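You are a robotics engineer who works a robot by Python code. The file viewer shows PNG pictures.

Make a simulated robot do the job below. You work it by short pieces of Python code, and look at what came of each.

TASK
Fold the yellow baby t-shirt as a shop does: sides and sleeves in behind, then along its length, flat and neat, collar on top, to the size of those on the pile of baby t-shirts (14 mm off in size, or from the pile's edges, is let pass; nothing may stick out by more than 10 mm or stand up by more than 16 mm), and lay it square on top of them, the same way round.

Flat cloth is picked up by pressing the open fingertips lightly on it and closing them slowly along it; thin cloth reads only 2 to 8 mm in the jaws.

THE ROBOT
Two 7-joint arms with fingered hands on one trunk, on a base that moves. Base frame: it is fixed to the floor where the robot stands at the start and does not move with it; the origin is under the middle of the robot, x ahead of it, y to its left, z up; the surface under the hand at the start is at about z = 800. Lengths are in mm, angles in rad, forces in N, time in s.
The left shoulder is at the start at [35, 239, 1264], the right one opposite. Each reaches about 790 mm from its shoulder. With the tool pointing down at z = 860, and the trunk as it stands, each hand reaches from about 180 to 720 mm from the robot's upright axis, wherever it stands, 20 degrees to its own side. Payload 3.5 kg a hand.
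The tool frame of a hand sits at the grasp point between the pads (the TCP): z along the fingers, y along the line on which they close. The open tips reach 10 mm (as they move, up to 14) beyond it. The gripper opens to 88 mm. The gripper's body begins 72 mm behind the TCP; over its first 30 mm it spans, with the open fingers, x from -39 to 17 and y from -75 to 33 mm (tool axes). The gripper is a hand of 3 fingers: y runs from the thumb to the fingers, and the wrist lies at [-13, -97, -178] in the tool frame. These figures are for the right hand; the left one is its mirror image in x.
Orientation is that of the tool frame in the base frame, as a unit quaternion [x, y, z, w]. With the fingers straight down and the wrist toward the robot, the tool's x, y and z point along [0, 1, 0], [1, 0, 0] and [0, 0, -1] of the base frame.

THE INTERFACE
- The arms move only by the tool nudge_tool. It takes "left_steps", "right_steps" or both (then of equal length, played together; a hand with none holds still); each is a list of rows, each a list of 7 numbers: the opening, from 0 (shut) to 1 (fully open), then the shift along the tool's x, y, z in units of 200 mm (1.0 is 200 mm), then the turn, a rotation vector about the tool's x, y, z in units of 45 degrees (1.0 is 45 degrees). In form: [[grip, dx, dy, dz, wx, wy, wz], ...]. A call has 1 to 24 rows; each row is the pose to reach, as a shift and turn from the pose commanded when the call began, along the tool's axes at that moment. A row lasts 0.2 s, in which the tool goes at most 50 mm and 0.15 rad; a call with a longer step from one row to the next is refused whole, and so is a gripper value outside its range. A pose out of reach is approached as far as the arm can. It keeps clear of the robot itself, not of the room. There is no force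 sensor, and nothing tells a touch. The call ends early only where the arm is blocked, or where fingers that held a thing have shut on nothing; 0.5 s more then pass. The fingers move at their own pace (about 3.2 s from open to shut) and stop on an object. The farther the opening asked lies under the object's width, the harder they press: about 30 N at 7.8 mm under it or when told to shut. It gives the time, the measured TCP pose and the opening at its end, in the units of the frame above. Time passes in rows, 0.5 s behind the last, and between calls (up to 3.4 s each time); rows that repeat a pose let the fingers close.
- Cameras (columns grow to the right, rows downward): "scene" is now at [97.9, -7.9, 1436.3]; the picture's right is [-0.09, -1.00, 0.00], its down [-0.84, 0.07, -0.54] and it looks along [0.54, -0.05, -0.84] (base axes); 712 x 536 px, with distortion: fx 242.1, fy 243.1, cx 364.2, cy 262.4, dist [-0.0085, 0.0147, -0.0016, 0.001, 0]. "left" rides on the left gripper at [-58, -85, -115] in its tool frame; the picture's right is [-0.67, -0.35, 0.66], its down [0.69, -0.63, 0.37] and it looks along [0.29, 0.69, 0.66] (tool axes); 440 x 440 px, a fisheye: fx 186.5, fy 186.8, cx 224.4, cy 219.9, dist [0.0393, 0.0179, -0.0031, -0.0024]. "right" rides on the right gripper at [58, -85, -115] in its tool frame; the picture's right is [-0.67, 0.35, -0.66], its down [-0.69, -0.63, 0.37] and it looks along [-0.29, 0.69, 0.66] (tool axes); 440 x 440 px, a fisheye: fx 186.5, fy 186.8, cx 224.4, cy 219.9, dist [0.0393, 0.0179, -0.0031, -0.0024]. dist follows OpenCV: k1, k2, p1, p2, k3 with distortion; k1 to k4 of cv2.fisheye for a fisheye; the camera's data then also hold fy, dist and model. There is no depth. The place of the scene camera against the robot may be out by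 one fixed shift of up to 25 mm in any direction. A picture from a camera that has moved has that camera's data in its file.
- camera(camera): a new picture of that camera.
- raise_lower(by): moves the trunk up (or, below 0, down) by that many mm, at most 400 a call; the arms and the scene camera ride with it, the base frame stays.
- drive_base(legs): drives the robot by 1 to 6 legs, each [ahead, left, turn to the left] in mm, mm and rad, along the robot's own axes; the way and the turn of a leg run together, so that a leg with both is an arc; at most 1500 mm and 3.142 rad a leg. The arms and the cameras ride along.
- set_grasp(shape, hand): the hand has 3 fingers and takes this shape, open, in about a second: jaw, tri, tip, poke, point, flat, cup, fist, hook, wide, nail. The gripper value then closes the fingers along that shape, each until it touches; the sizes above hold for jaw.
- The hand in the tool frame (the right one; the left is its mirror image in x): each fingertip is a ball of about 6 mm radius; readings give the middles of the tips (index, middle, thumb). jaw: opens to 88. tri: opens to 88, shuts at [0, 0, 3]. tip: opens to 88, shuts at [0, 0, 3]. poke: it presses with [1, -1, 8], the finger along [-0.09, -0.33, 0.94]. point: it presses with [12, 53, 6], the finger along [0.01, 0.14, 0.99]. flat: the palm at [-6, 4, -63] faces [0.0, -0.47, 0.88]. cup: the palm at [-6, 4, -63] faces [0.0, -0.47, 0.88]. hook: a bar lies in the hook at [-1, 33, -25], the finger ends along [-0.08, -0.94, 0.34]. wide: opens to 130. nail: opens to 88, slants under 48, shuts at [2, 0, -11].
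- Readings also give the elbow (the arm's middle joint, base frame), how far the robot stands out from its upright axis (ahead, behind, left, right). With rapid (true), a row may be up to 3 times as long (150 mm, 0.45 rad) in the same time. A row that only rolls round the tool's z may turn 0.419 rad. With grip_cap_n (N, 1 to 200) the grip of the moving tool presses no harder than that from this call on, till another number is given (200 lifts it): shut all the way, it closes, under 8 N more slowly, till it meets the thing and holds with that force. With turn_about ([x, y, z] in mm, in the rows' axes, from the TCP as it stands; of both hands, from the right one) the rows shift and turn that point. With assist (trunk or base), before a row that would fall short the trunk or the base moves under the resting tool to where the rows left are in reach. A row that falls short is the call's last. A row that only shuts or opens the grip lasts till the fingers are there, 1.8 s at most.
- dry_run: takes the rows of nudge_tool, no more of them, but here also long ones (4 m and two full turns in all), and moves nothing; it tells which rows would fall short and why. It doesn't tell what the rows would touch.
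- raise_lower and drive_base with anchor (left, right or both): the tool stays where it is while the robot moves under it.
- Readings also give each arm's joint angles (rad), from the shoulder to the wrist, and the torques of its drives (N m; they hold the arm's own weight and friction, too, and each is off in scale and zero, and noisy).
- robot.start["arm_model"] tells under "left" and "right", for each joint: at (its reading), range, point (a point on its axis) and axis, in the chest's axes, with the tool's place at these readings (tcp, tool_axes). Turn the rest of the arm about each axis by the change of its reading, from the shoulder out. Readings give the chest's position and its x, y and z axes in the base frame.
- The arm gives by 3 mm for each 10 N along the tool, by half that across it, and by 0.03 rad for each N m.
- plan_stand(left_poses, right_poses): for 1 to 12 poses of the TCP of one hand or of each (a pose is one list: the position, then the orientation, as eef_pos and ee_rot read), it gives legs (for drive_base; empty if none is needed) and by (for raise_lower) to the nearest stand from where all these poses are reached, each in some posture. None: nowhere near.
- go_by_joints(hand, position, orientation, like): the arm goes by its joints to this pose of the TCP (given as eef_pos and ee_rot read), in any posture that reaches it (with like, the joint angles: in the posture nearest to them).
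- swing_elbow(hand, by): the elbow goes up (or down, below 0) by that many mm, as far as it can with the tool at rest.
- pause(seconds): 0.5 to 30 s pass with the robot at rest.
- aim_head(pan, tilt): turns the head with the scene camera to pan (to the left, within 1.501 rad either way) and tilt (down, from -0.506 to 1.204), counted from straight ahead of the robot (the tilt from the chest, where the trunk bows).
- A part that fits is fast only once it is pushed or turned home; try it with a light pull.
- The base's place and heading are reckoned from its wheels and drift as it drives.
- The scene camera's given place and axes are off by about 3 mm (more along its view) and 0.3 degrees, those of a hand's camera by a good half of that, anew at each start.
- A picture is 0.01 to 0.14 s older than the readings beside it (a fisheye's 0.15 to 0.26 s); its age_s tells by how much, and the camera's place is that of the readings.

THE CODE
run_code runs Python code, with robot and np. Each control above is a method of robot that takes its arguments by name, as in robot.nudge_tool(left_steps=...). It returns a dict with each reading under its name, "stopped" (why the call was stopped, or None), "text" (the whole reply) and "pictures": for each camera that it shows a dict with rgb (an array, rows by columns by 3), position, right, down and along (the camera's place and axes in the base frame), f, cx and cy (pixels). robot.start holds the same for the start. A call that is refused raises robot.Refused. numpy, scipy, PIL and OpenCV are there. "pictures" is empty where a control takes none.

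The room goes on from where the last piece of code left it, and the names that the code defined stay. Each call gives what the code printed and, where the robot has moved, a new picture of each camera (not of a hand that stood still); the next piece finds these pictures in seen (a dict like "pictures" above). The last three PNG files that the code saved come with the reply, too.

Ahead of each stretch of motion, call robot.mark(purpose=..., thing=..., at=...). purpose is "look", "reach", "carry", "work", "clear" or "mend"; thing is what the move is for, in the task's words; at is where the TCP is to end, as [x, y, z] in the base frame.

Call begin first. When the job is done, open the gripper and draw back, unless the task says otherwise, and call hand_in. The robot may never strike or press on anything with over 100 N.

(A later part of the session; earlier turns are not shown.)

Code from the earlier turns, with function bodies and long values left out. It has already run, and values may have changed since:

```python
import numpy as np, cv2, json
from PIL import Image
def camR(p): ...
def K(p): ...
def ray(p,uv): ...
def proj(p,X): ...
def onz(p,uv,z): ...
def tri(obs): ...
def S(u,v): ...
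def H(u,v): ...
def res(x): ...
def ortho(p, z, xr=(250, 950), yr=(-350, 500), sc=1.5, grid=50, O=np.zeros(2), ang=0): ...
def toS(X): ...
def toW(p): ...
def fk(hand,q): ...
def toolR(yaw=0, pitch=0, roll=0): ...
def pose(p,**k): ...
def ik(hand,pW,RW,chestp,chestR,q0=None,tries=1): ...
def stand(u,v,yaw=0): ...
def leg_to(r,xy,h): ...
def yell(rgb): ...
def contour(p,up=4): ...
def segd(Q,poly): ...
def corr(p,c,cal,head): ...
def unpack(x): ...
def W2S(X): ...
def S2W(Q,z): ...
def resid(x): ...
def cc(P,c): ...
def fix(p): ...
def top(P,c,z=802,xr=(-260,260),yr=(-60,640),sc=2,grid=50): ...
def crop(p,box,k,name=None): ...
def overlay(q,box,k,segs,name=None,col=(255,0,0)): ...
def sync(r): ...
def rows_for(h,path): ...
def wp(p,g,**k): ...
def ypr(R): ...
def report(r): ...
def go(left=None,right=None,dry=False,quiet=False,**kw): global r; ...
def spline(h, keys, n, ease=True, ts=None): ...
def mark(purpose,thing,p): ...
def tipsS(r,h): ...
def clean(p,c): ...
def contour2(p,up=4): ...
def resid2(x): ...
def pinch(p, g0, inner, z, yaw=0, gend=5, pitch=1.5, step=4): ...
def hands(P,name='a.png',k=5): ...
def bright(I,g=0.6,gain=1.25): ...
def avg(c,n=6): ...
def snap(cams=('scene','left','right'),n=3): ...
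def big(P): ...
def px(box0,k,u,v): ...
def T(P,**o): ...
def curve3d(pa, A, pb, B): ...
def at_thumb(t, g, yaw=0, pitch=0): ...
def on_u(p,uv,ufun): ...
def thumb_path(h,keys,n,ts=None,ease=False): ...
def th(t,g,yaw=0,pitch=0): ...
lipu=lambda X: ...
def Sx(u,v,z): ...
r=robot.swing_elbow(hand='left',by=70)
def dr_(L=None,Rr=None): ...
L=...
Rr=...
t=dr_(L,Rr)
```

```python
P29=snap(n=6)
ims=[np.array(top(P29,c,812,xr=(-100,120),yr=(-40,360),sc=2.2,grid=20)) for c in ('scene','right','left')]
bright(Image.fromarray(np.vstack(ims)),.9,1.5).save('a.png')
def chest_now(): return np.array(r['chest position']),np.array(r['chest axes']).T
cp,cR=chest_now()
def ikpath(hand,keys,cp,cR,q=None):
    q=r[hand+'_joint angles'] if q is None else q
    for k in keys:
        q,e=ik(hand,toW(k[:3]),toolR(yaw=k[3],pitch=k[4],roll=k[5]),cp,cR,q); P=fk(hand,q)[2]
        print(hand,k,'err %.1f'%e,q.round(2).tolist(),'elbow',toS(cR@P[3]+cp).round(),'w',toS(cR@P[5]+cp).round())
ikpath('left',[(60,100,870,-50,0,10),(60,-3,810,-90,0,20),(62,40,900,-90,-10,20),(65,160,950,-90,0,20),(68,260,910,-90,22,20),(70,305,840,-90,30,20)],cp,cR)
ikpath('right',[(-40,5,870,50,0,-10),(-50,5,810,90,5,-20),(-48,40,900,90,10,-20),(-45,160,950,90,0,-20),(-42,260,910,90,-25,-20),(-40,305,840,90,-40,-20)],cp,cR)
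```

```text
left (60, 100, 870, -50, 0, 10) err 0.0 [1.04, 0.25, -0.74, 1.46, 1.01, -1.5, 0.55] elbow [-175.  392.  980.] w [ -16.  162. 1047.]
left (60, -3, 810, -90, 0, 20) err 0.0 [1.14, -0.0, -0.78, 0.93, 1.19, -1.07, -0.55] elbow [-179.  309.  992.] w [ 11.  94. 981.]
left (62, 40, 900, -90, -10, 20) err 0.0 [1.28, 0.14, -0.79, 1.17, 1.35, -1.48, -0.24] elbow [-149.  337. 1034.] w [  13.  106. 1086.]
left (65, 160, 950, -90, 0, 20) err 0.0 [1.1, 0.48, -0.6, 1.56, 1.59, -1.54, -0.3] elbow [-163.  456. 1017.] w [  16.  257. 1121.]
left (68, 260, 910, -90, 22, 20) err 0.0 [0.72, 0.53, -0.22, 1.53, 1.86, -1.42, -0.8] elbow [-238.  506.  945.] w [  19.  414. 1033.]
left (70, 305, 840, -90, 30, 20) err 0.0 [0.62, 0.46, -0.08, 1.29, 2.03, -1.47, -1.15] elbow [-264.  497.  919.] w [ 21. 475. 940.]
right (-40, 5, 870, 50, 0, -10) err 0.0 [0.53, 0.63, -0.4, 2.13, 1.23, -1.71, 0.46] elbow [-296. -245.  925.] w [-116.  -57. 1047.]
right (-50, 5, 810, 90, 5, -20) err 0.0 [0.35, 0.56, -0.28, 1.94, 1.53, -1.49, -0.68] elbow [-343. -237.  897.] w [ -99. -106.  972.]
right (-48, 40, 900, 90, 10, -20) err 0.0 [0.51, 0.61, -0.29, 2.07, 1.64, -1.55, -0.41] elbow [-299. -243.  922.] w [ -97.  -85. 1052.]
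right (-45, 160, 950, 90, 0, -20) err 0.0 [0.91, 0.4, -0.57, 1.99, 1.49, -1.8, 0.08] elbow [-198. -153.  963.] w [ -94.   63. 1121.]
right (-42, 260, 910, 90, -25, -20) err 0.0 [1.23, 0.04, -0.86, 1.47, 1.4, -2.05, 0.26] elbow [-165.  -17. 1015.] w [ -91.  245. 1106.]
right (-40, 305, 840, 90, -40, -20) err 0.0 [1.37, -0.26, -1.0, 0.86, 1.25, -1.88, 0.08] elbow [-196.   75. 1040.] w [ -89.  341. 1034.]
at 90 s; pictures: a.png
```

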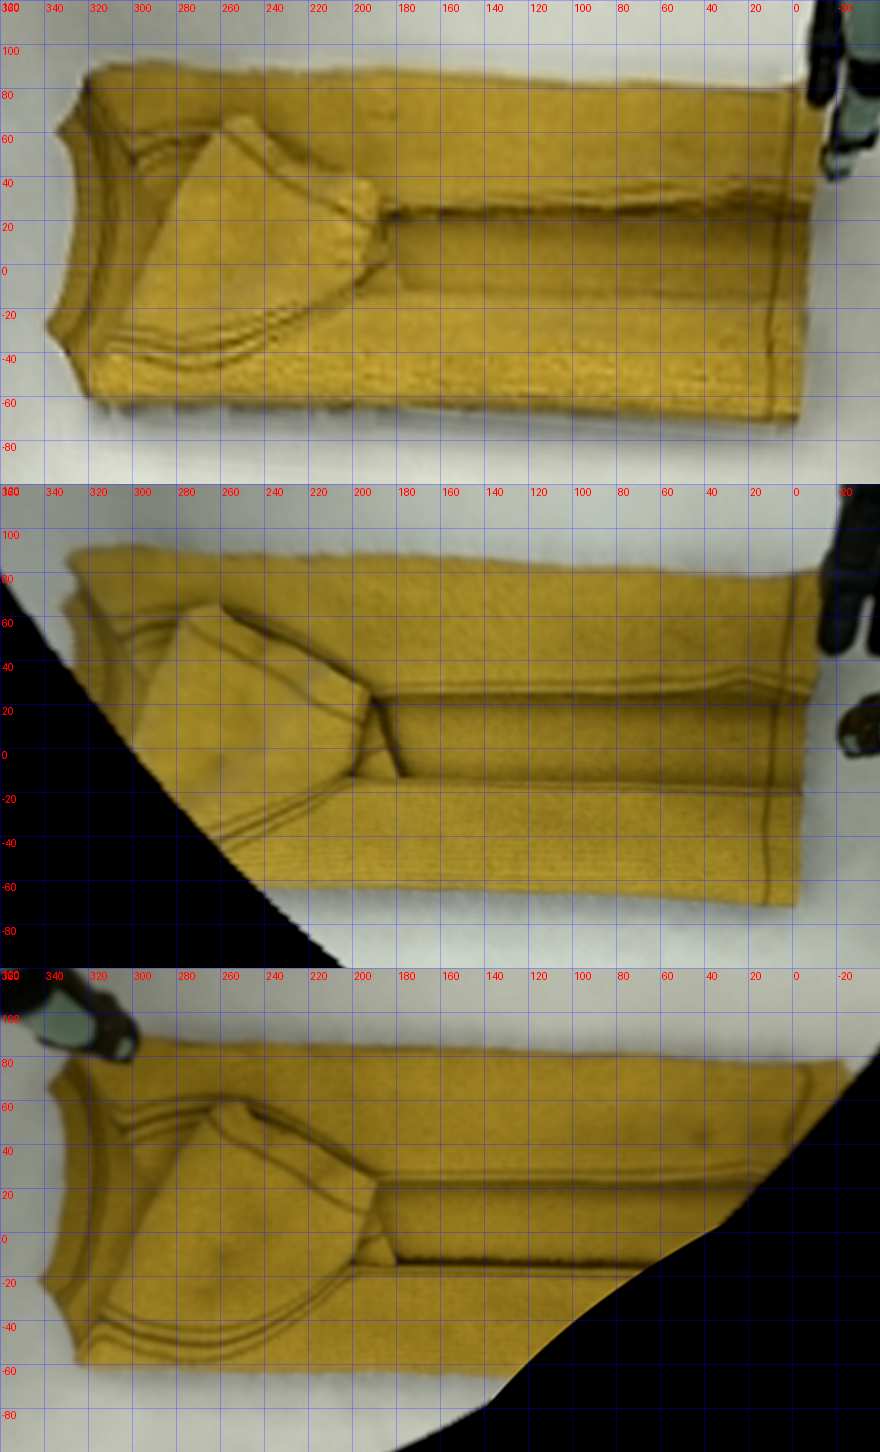

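```python
L=spline('left',[(64,130,892,24,-42,-4,10),(59,20,858,24,-84,0,19),(58,-1,832,24,-92,0,20)],18,ts=[0,.42,.8,1],ease=False)
Rr=spline('right',[(-42,-8,882,24,42,-2,-10),(-50,0,852,24,80,4,-19),(-50,6,832,24,87,5,-20)],18,ts=[0,.42,.8,1],ease=False)
t=dr_(L,Rr); print(t)
if t.startswith('every row'):
    mark("reach","hem corners of the yellow baby t-shirt",[58,-1,812])
    go(L,Rr)
    P30=snap(); big(P30); top(P30,'scene',808,yr=(-80,420),sc=2.4).save('b.png')
    bright(crop(P30['right'],(130,150,310,330),6),.7,1.6).save('c.png')
```

```text
every row is in reach
["left joints allow a turn about the tool's z of: [0.524, -1.222]", "right joints allow a turn about the tool's z of: [1.571, -1.571]"]
t 94.7 stopped None chest z 1149.0
left S [ 56.1  -0.9 834. ] cmd [ 58.  -1. 832.] ypr [-91.7  -0.   20. ] open 23.1 q [1.16, 0.06, -0.82, 1.06, 1.25, -1.13, -0.48]
    tips [[51.8, -19.2, 829.2], [65.4, -19.4, 833.8], [57.3, 16.4, 831.4]] tool [[-5.1, 18.5, 3.2], [9.2, 18.2, 3.6], [-0.2, -17.3, 2.7]] tq [13.24, 0.94, 5.31, 4.73, 0.22, 0.35, 0.02]
right S [-51.2   6.5 834.5] cmd [-50.   6. 832.] ypr [ 87.1   4.8 -20.2] open 23.8 q [0.41, 0.7, -0.37, 2.04, 1.5, -1.38, -0.52]
    tips [[-53.1, 24.7, 831.6], [-39.5, 24.1, 836.4], [-50.8, -11.5, 831.1]] tool [[4.2, 17.8, 3.1], [-10.2, 18.3, 3.4], [-0.5, -18.2, 2.2]] tq [8.15, 4.83, 3.08, 3.09, 0.08, 0.3, 0.04]
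at 95 s; pictures: scene, right, left, a.png, b.png, c.png
```

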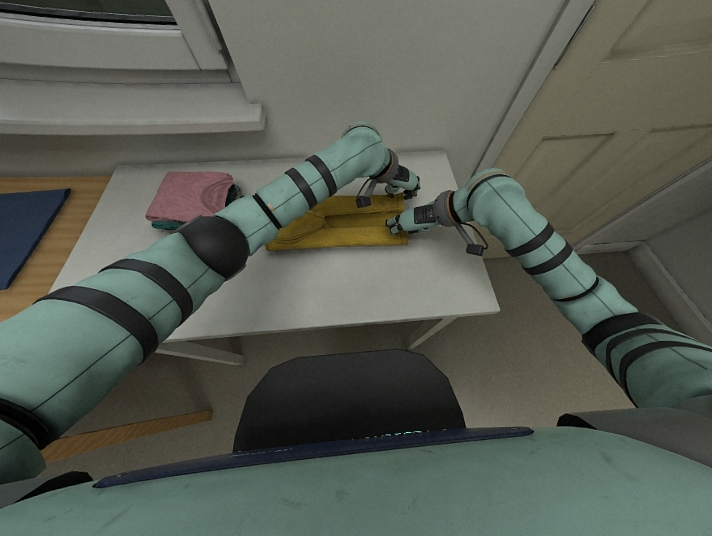

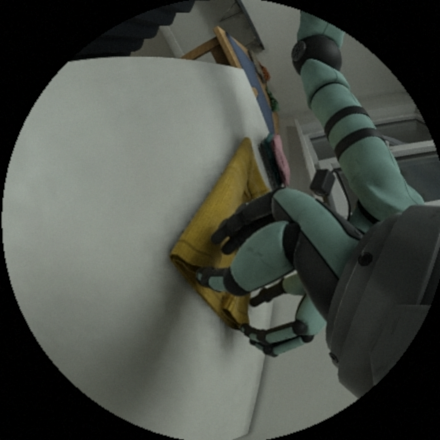

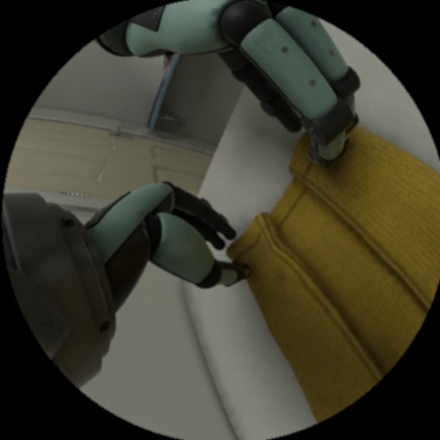

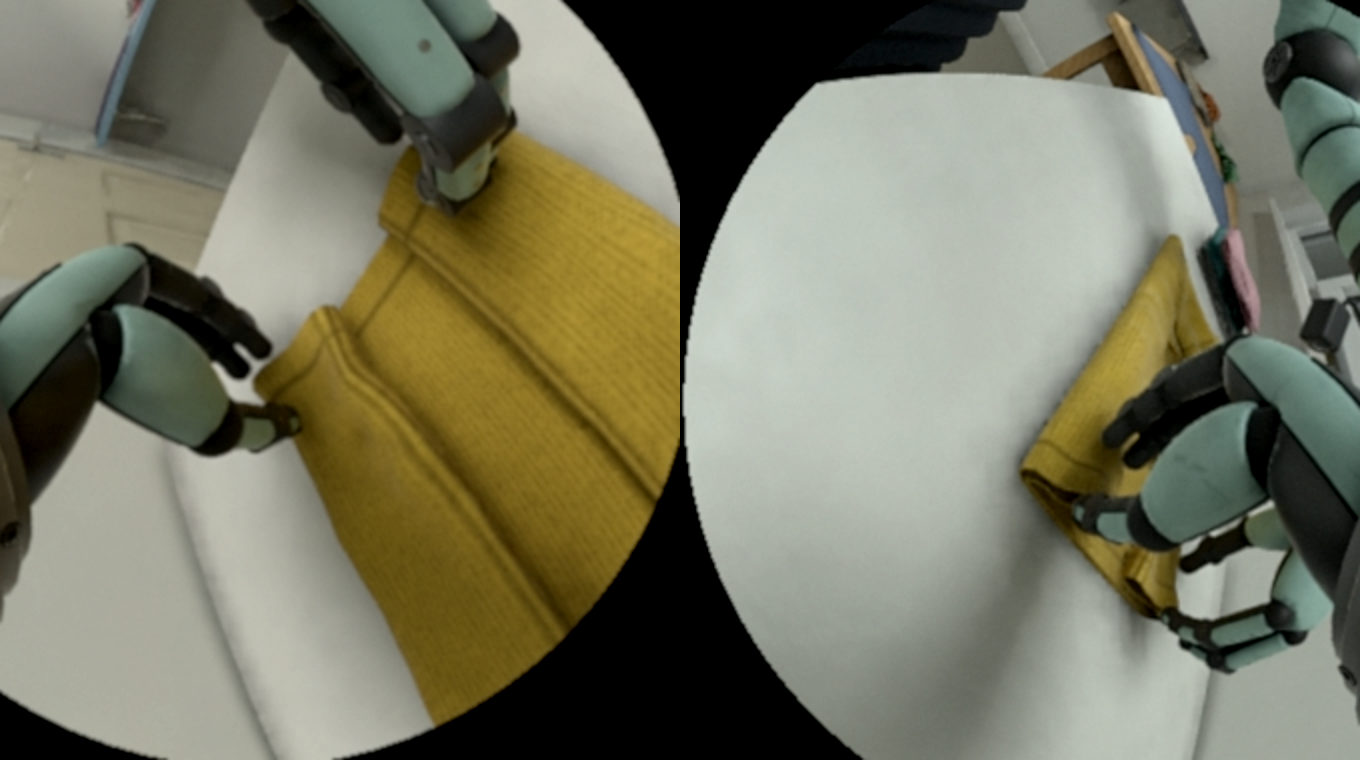

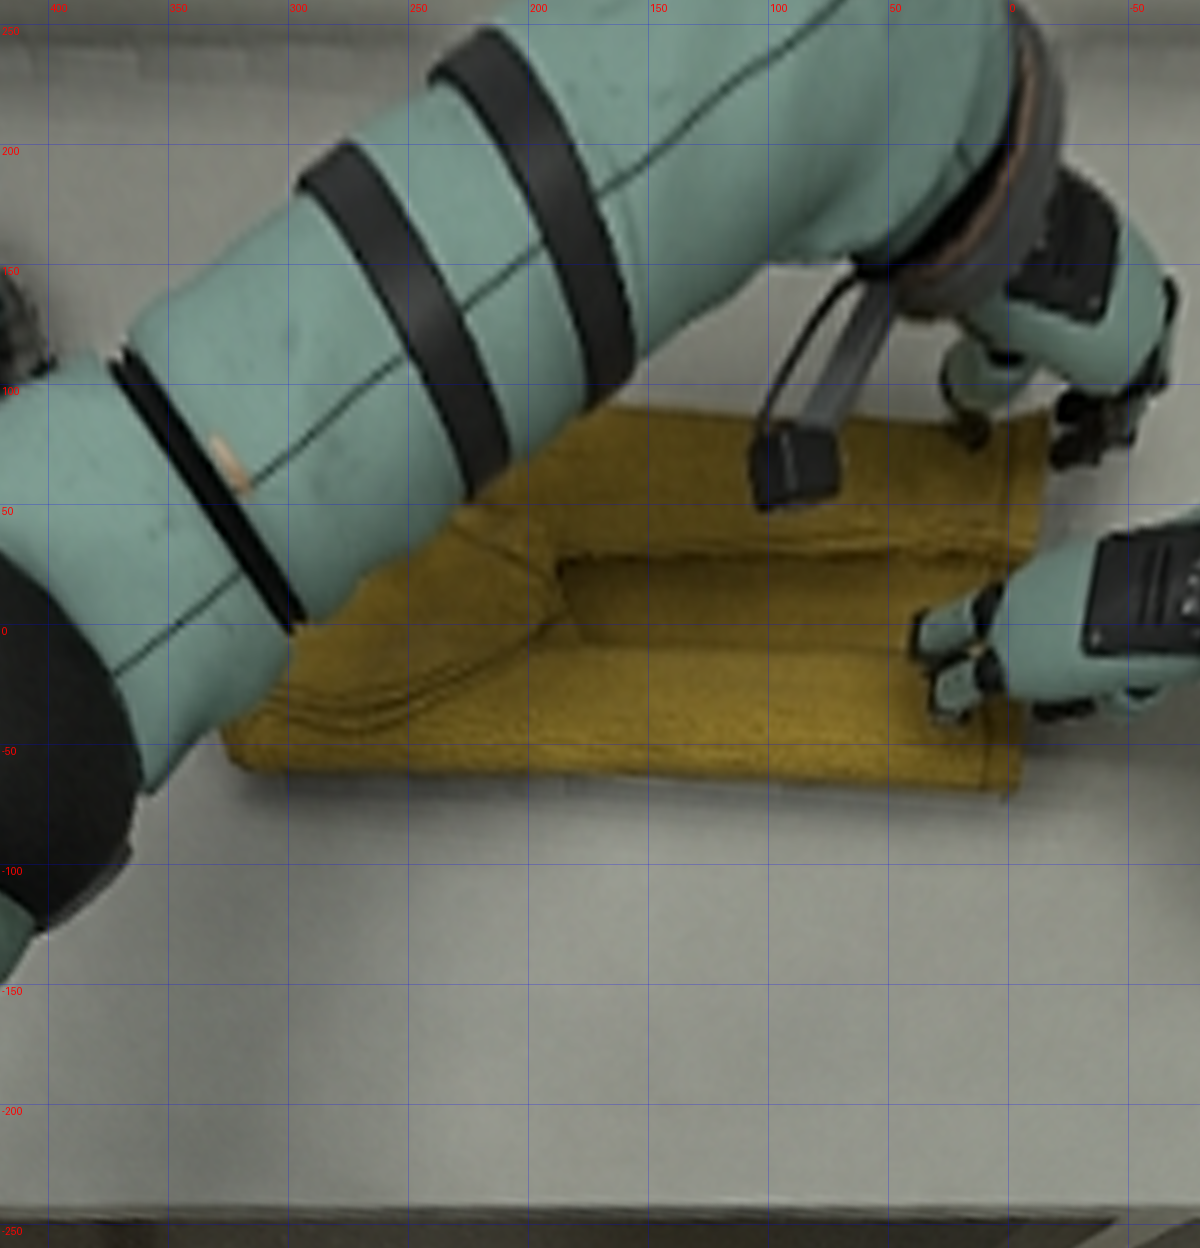

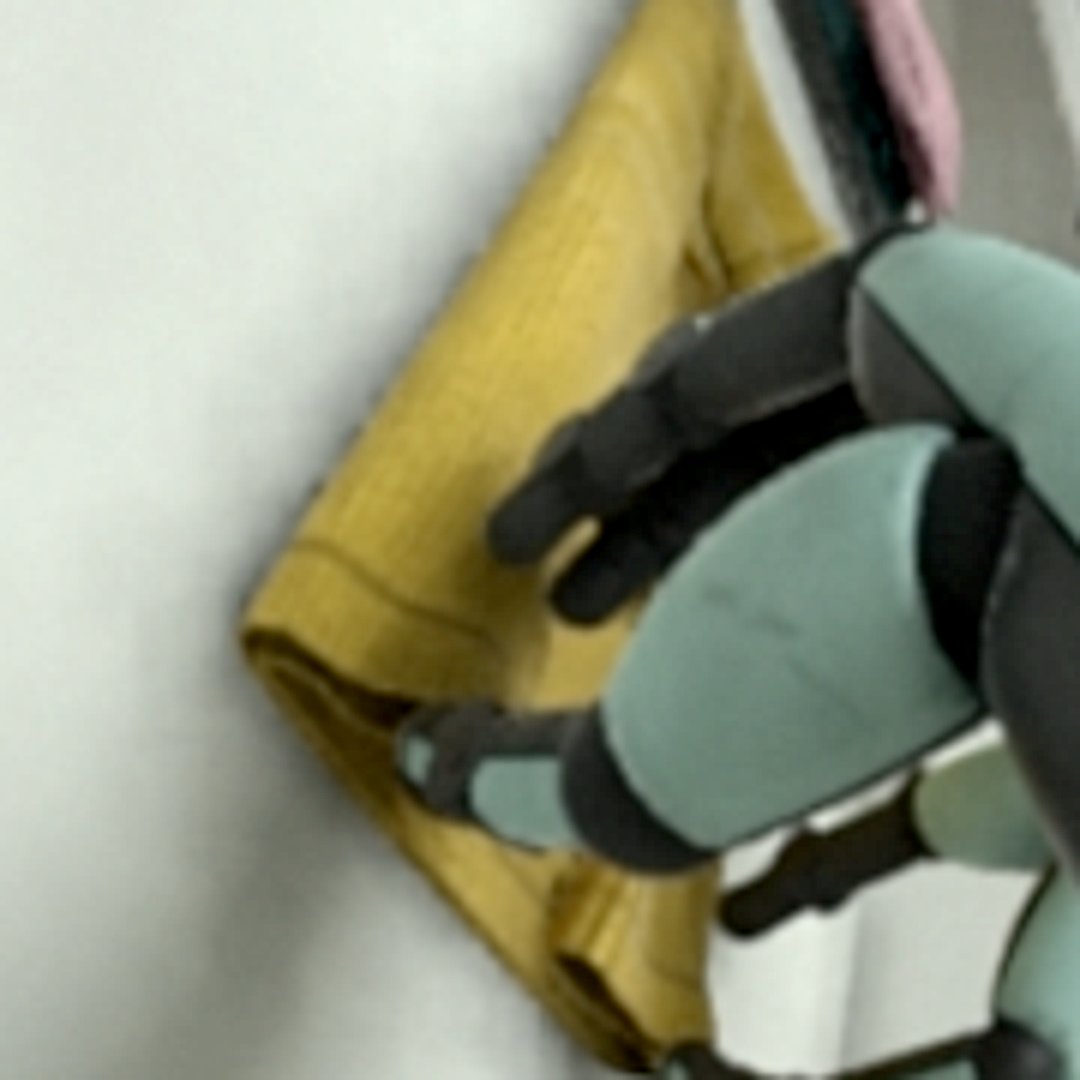

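```python
def sweep(u,v,z,yaw,p0,p1,roll,g0=24,z0=832):
    out=[wp([u,v,zz],g0,yaw=yaw,pitch=p0,roll=roll) for zz in (z0-8,z0-15,z+3.5,z+1,z)]
    gs=list(np.arange(g0-4,11.9,-4))
    for i,g in enumerate(gs): out.append(wp([u,v+(g0-g)/2,z],g,yaw=yaw,pitch=p0+(p1-p0)*i/5,roll=roll))
    out.append(wp([u,v+(g0-8)/2,z+.3],0,yaw=yaw,pitch=p0+(p1-p0)*.7,roll=roll))
    out+=[wp([u,v+(g0-5)/2,z+.8],0,yaw=yaw,pitch=p1,roll=roll)]*3
    return out
L=sweep(58,-3.5,808.2,-92,0,2,20); Rr=sweep(-50,5,807.5,87,7.5,4,-20)
go(L,Rr,grip_cap_n=14)
P31=snap(); big(P31); top(P31,'scene',808,yr=(-80,420),sc=2.4).save('b.png')
a=bright(crop(P31['left'],(180,130,340,310),5),.7,1.6); b=bright(crop(P31['right'],(140,190,300,370),5),.7,1.6)
Image.fromarray(np.hstack([a,b])).save('c.png')
```

```text
["left joints allow a turn about the tool's z of: [0.524, -1.047]", "right joints allow a turn about the tool's z of: [1.396, -1.571]"]
t 97.6 stopped None chest z 1148.6
left S [ 55.4   6.4 811.9] cmd [ 58.   6. 809.] ypr [-91.7   2.1  19.9] open 10.2 q [1.11, 0.07, -0.81, 1.04, 1.26, -1.06, -0.56]
    tips [[52.2, -3.9, 808.0], [64.1, -4.2, 812.8], [56.0, 10.4, 811.4]] tool [[-4.2, 10.3, 3.0], [8.6, 10.4, 2.5], [0.3, -4.0, 0.5]] tq [12.65, 1.02, 4.82, 3.96, 0.12, 0.19, -0.08]
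right S [-52.2  15.  811.7] cmd [-50.   14.5 808.3] ypr [ 87.    4.1 -19.9] open 9.9 q [0.39, 0.64, -0.39, 1.99, 1.44, -1.37, -0.55]
    tips [[-55.4, 24.1, 809.5], [-42.8, 23.0, 814.1], [-52.0, 9.8, 811.9]] tool [[4.4, 8.7, 1.4], [-9.0, 8.6, 1.4], [-0.6, -5.2, -0.4]] tq [6.73, 4.08, 1.9, 2.26, -0.07, -0.03, -0.02]
at 98 s; pictures: scene, right, left, a.png, b.png, c.png
```

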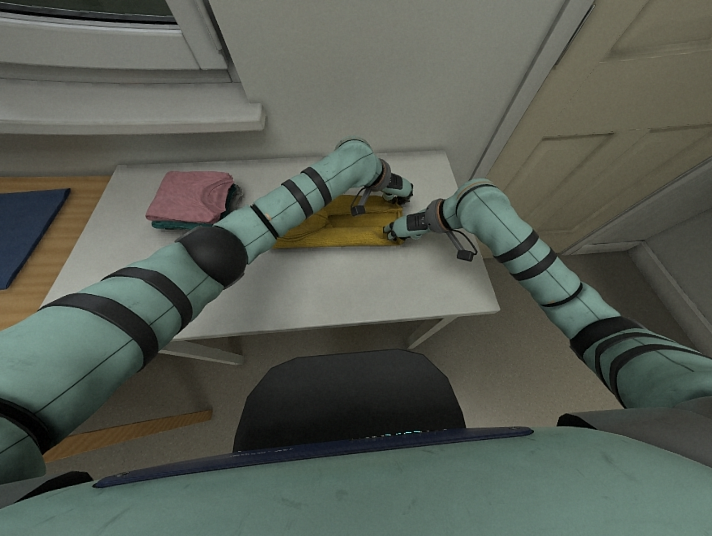

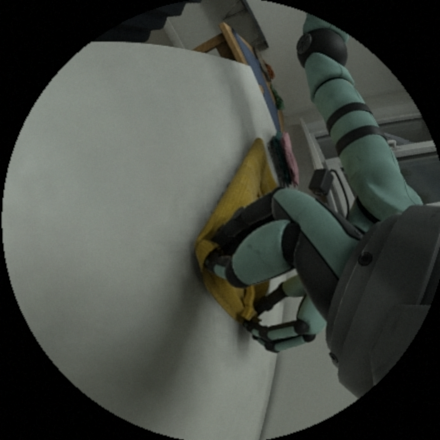

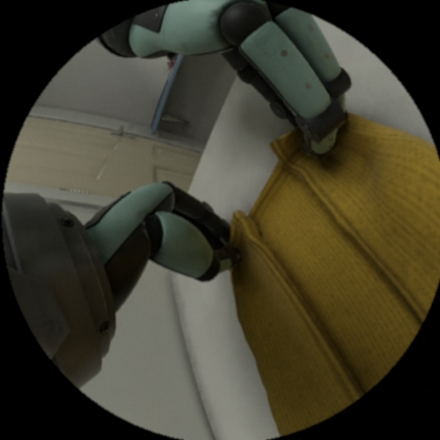

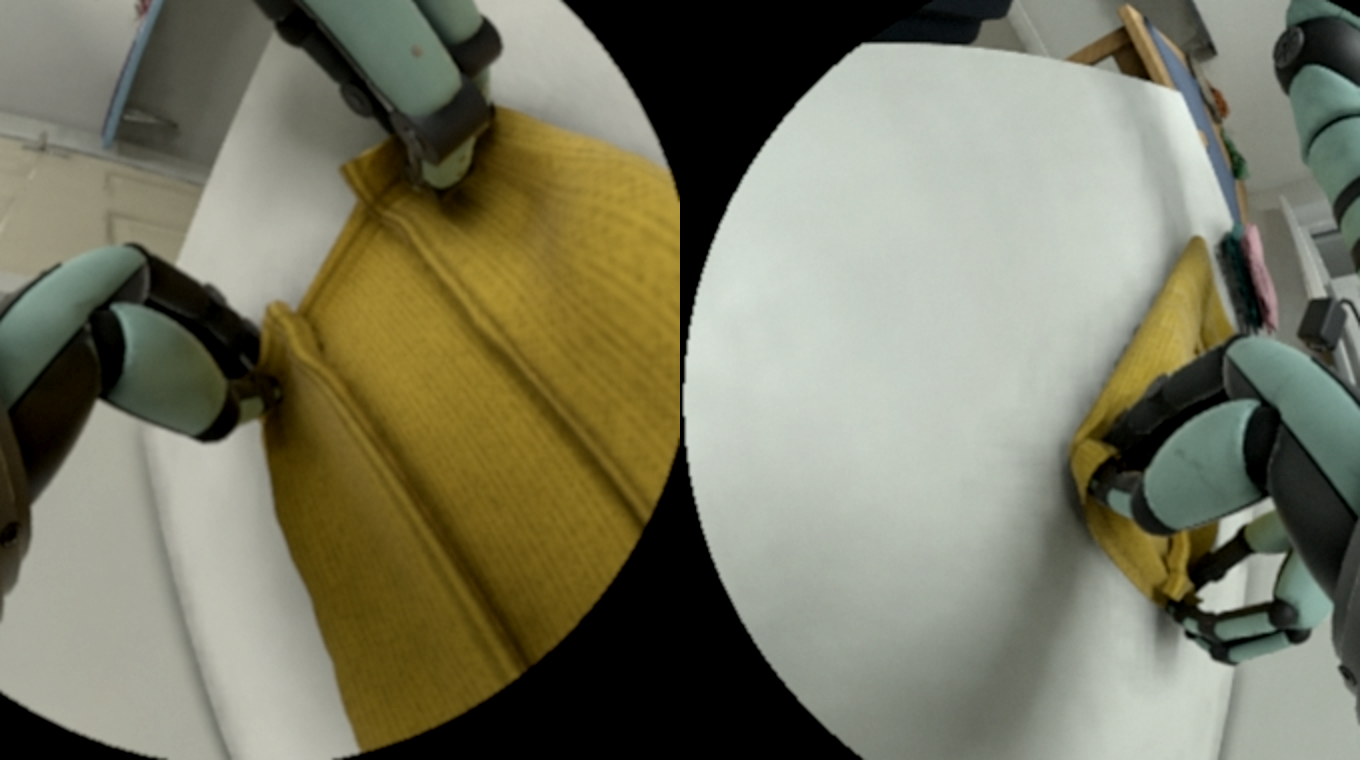

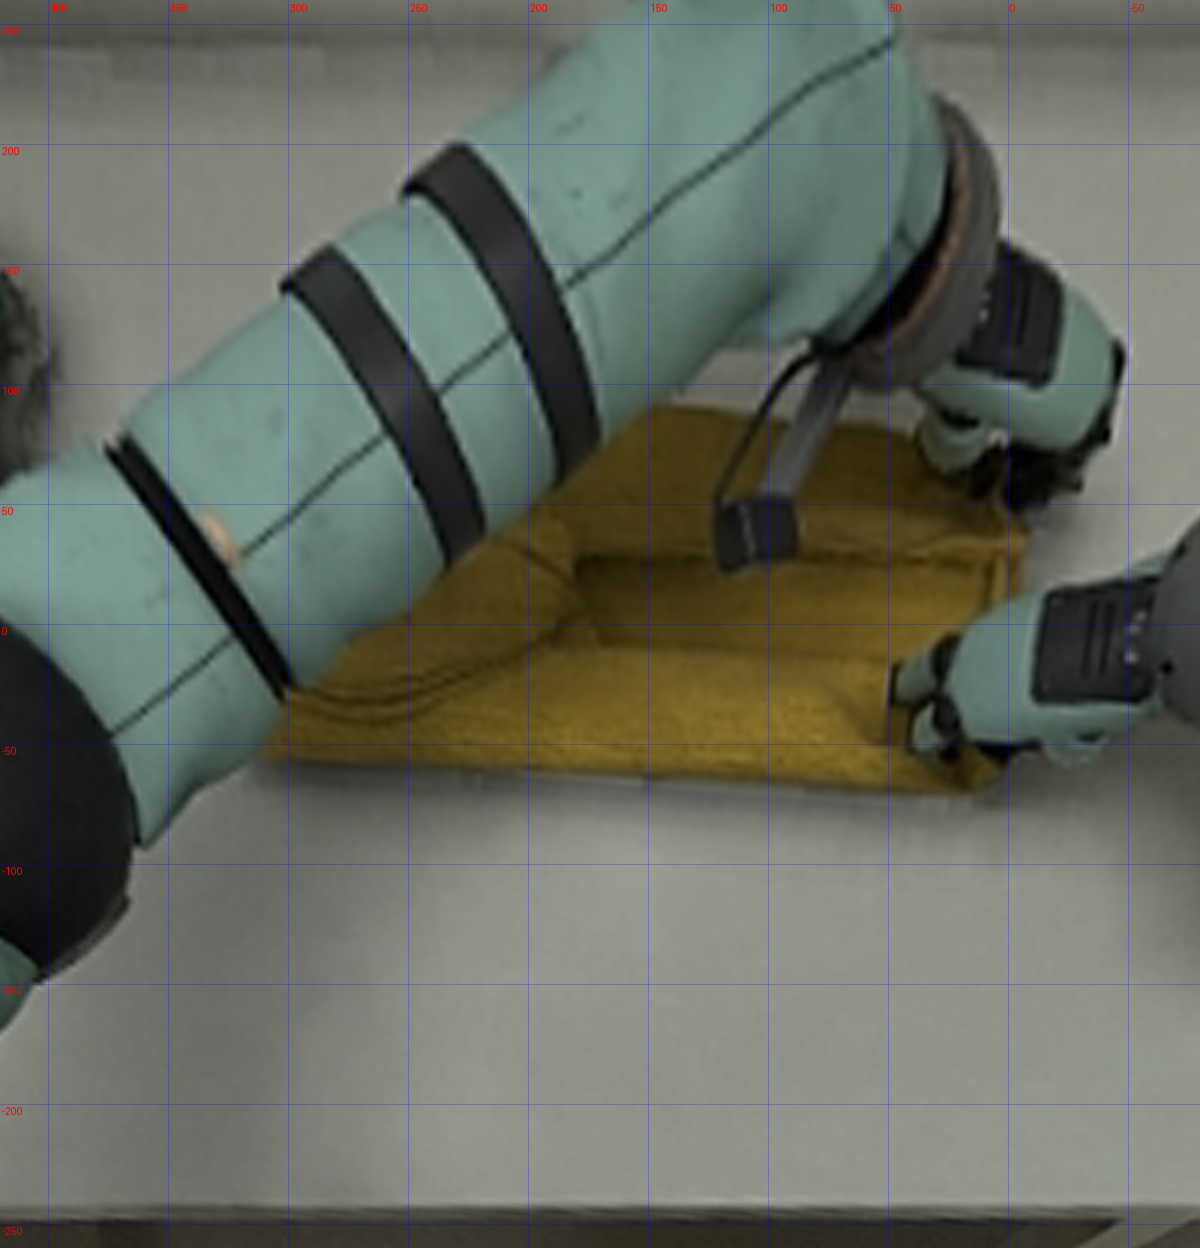

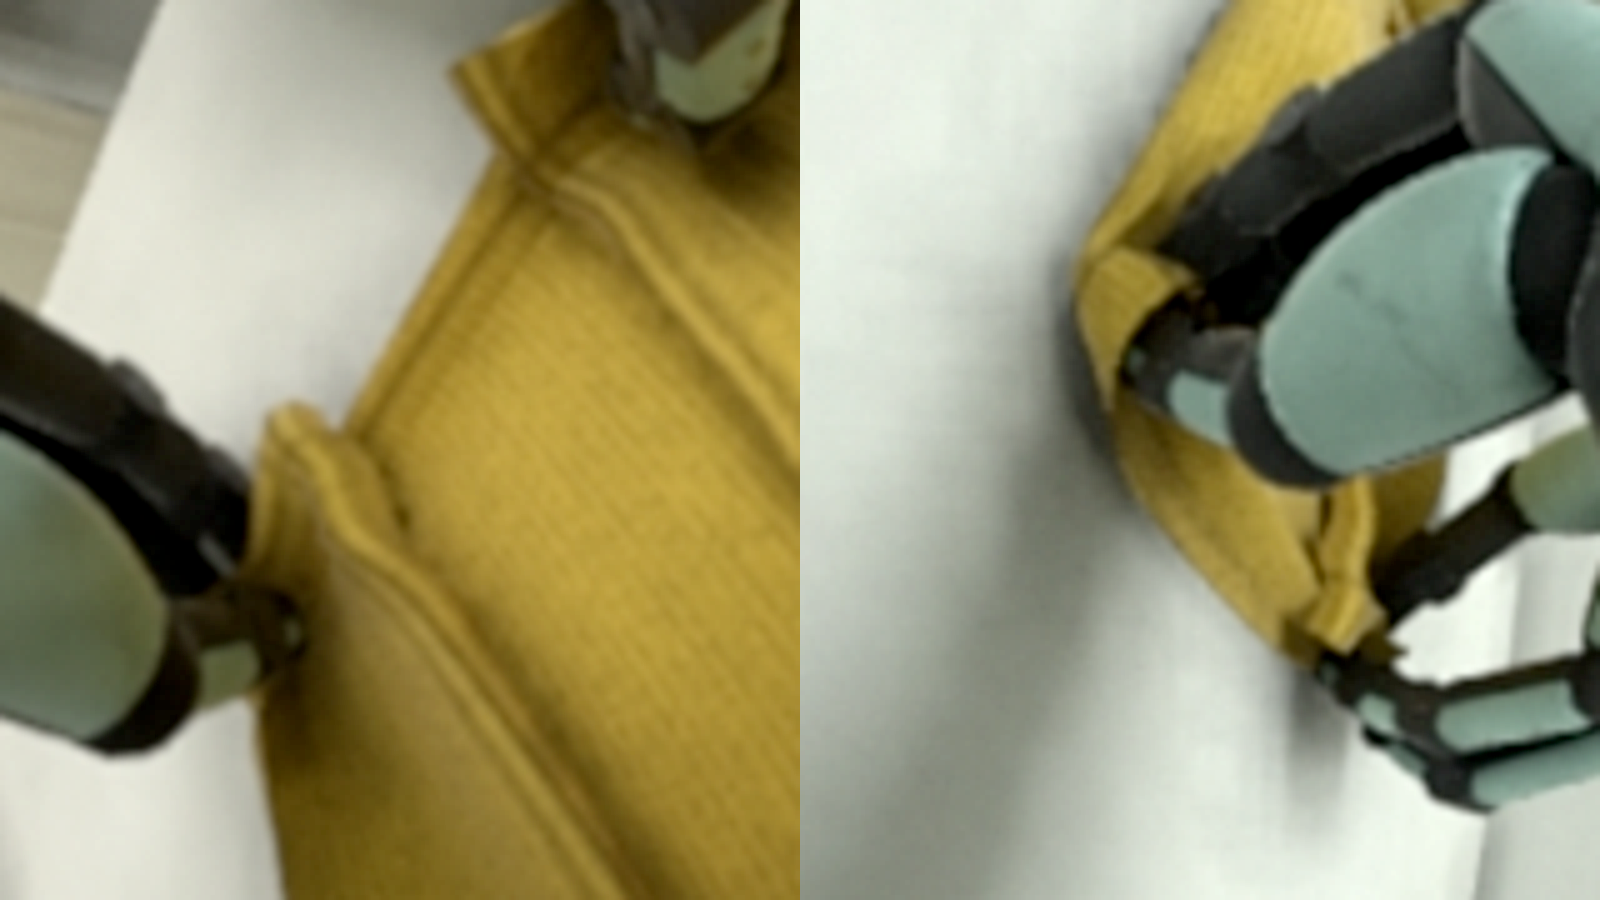

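```python
mark("work","fold the yellow baby t-shirt along its length",[66,262,840])
L=spline('left',[(58,6,850,0,-92,-2,20),(59,16,895,0,-92,-8,20)],8)
Rr=spline('right',[(-50,14.5,850,0,87,6,-20),(-49,24,895,0,87,8,-20)],8)
t=dr_(L,Rr); print(t)
if t.startswith('every row'):
    go(L,Rr)
    P32=snap(); big(P32); top(P32,'scene',808,yr=(-80,420),sc=2.4).save('b.png')
```

```text
every row is in reach
["left joints allow a turn about the tool's z of: [0.698, -1.222]", "right joints allow a turn about the tool's z of: [1.745, -1.396]"]
t 99.7 stopped None chest z 1148.7
left S [ 57.3  16.6 897.8] cmd [ 59.  16. 895.] ypr [-91.8  -8.   20.1] open 8.9 q [1.3, 0.12, -0.82, 1.15, 1.35, -1.42, -0.27]
    tips [[53.7, 8.1, 891.1], [66.2, 7.2, 898.0], [56.8, 20.5, 897.6]] tool [[-5.0, 9.4, 4.0], [9.1, 9.0, 1.8], [-0.8, -3.9, 0.5]] tq [13.78, 1.71, 5.93, 3.79, 0.15, 0.36, -0.05]
right S [-51.   24.4 897.7] cmd [-49.  24. 895.] ypr [ 86.8   7.9 -20.2] open 9.2 q [0.52, 0.74, -0.35, 2.13, 1.59, -1.45, -0.33]
    tips [[-54.1, 33.6, 896.1], [-40.9, 33.0, 899.5], [-50.8, 18.4, 895.6]] tool [[4.4, 8.7, 1.4], [-9.2, 9.3, 2.8], [0.0, -6.2, 1.3]] tq [9.44, 5.29, 3.26, 2.4, 0.12, 0.27, 0.02]
at 100 s; pictures: scene, right, left, a.png, b.png
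```

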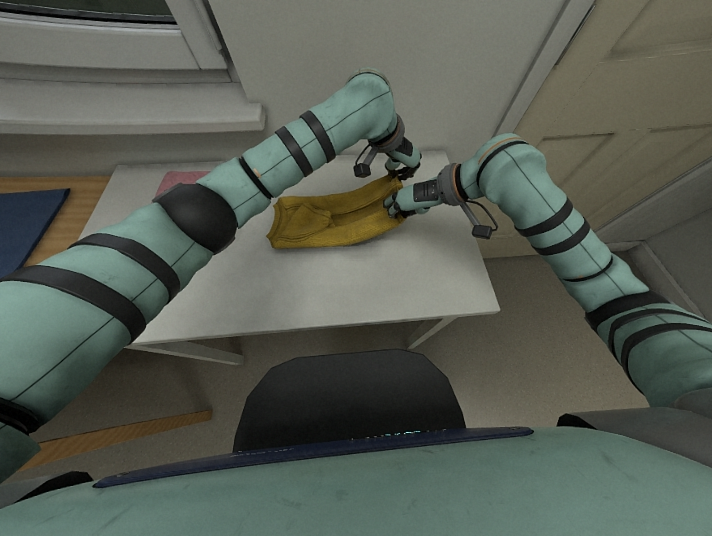

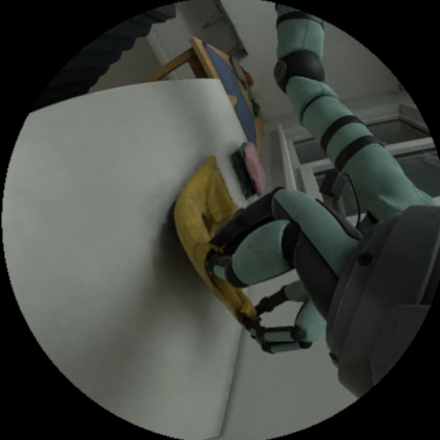

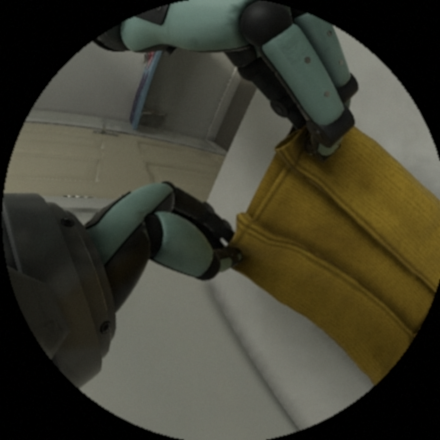

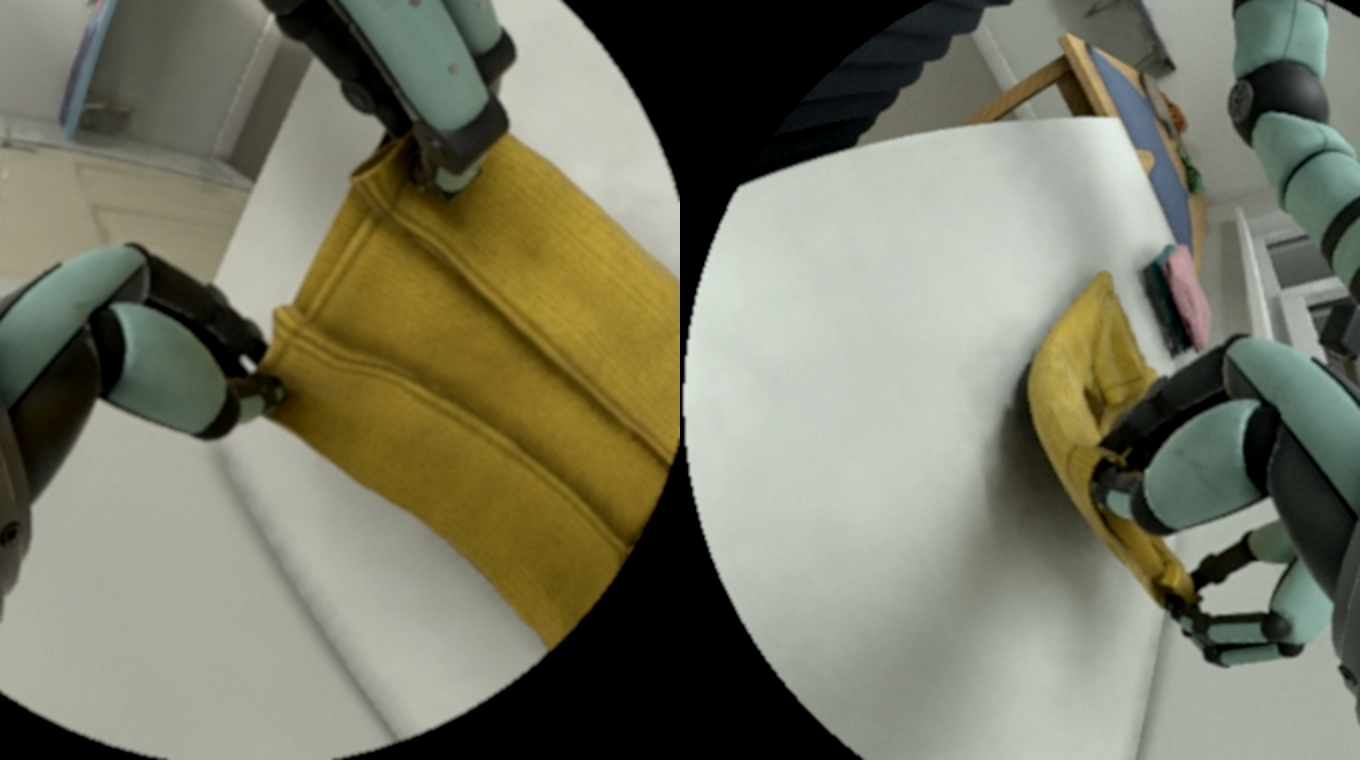

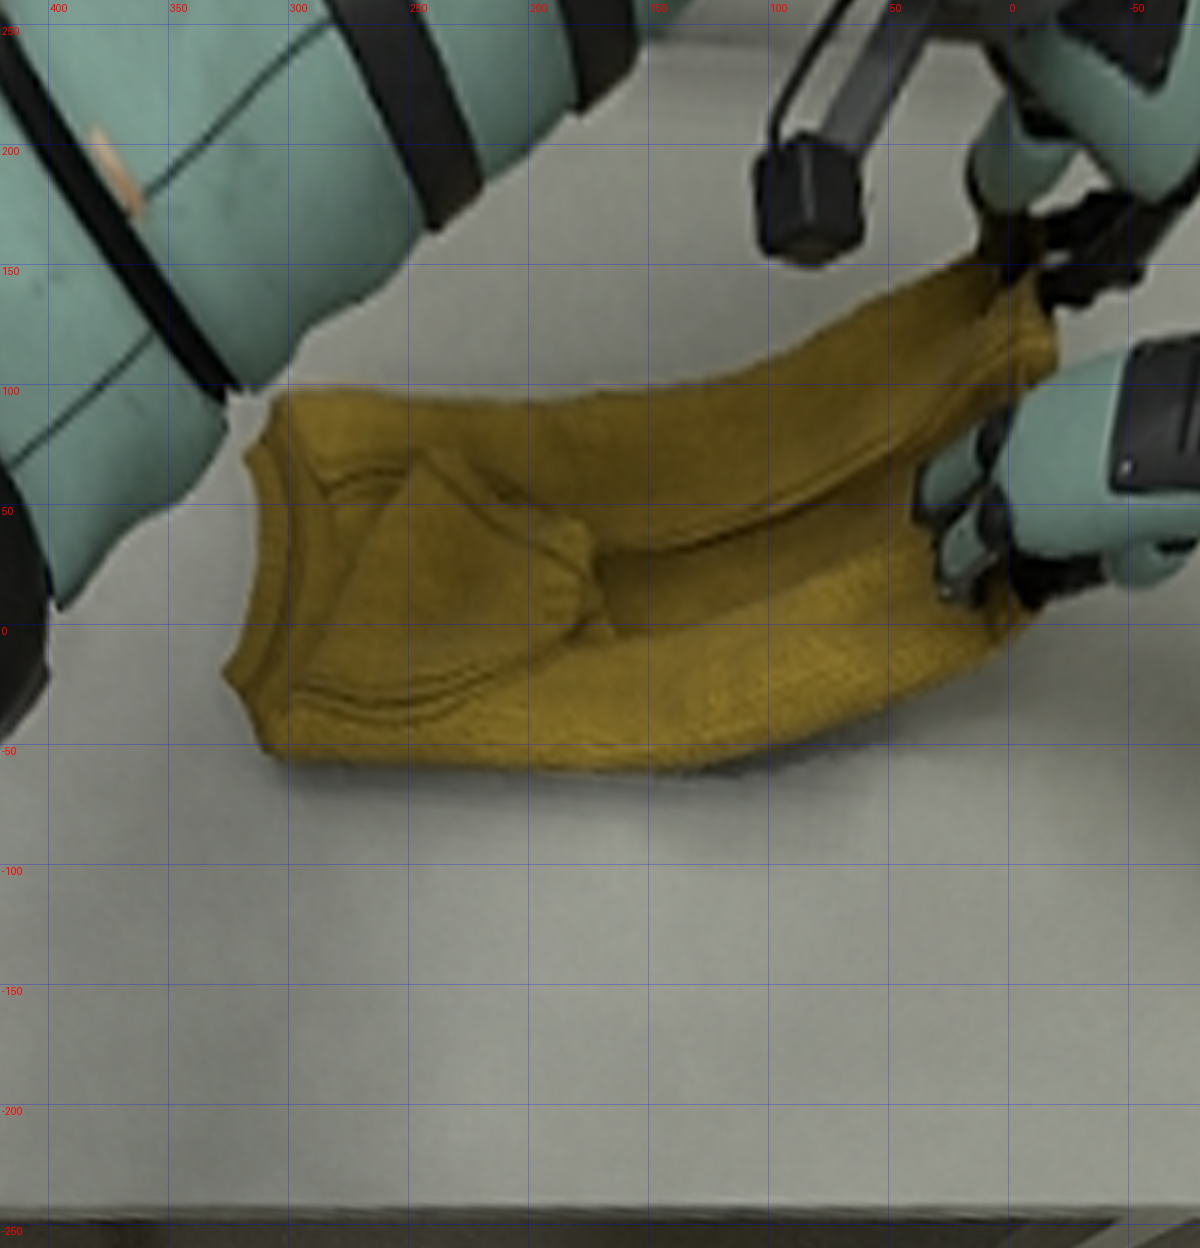

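```python
ts=[0,.2,.43,.68,.87,1]
L=spline('left',[(62,66,929,0,-92,-6,19),(66,136,942,0,-92,3,17),(70,206,923,0,-93,16,14),(72,248,889,0,-93,26,12),(73,264,864,0,-93,30,12)],18,ts=ts)
Rr=spline('right',[(-46,74,929,0,87,2,-20),(-42,143,942,0,87,-8,-20),(-38,212,923,0,87,-22,-21),(-36,254,889,0,87,-33,-22),(-35,270,864,0,87,-38,-22)],18,ts=ts)
t=dr_(L,Rr); print(t)
if t.startswith('every row'):
    go(L,Rr)
    P33=snap(); big(P33); top(P33,'scene',812,yr=(-80,420),sc=2.4).save('b.png')
```

```text
every row is in reach
["left joints allow a turn about the tool's z of: [2.443, -1.222]", "right joints allow a turn about the tool's z of: [1.571, -0.524]"]
t 104.5 stopped None chest z 1149.3
left S [ 70.8 265.4 866.2] cmd [ 73. 264. 864.] ypr [-93.1  30.   11.8] open 8.6 q [0.77, 0.52, -0.27, 1.22, 2.18, -1.51, -1.02]
    tips [[66.2, 255.0, 866.6], [79.7, 257.2, 870.8], [69.7, 267.4, 865.0]] tool [[-5.0, 9.4, 4.0], [9.1, 9.0, 1.8], [-1.2, -2.3, -0.2]] tq [12.28, 5.63, 4.92, 5.09, 0.66, 0.35, 0.01]
right S [-36.6 270.8 865.9] cmd [-35. 270. 864.] ypr [ 86.8 -38.  -22.1] open 3.6 q [1.43, -0.03, -1.16, 1.2, 1.48, -1.92, 0.3]
    tips [[-39.9, 274.3, 858.1], [-26.9, 276.4, 861.7], [-36.4, 264.9, 868.1]] tool [[4.8, 7.4, 2.5], [-8.9, 7.5, 3.1], [0.2, -6.0, 1.9]] tq [13.21, 1.21, 3.87, 1.87, -0.17, -0.07, -0.03]
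at 105 s; pictures: scene, right, left, a.png, b.png
```

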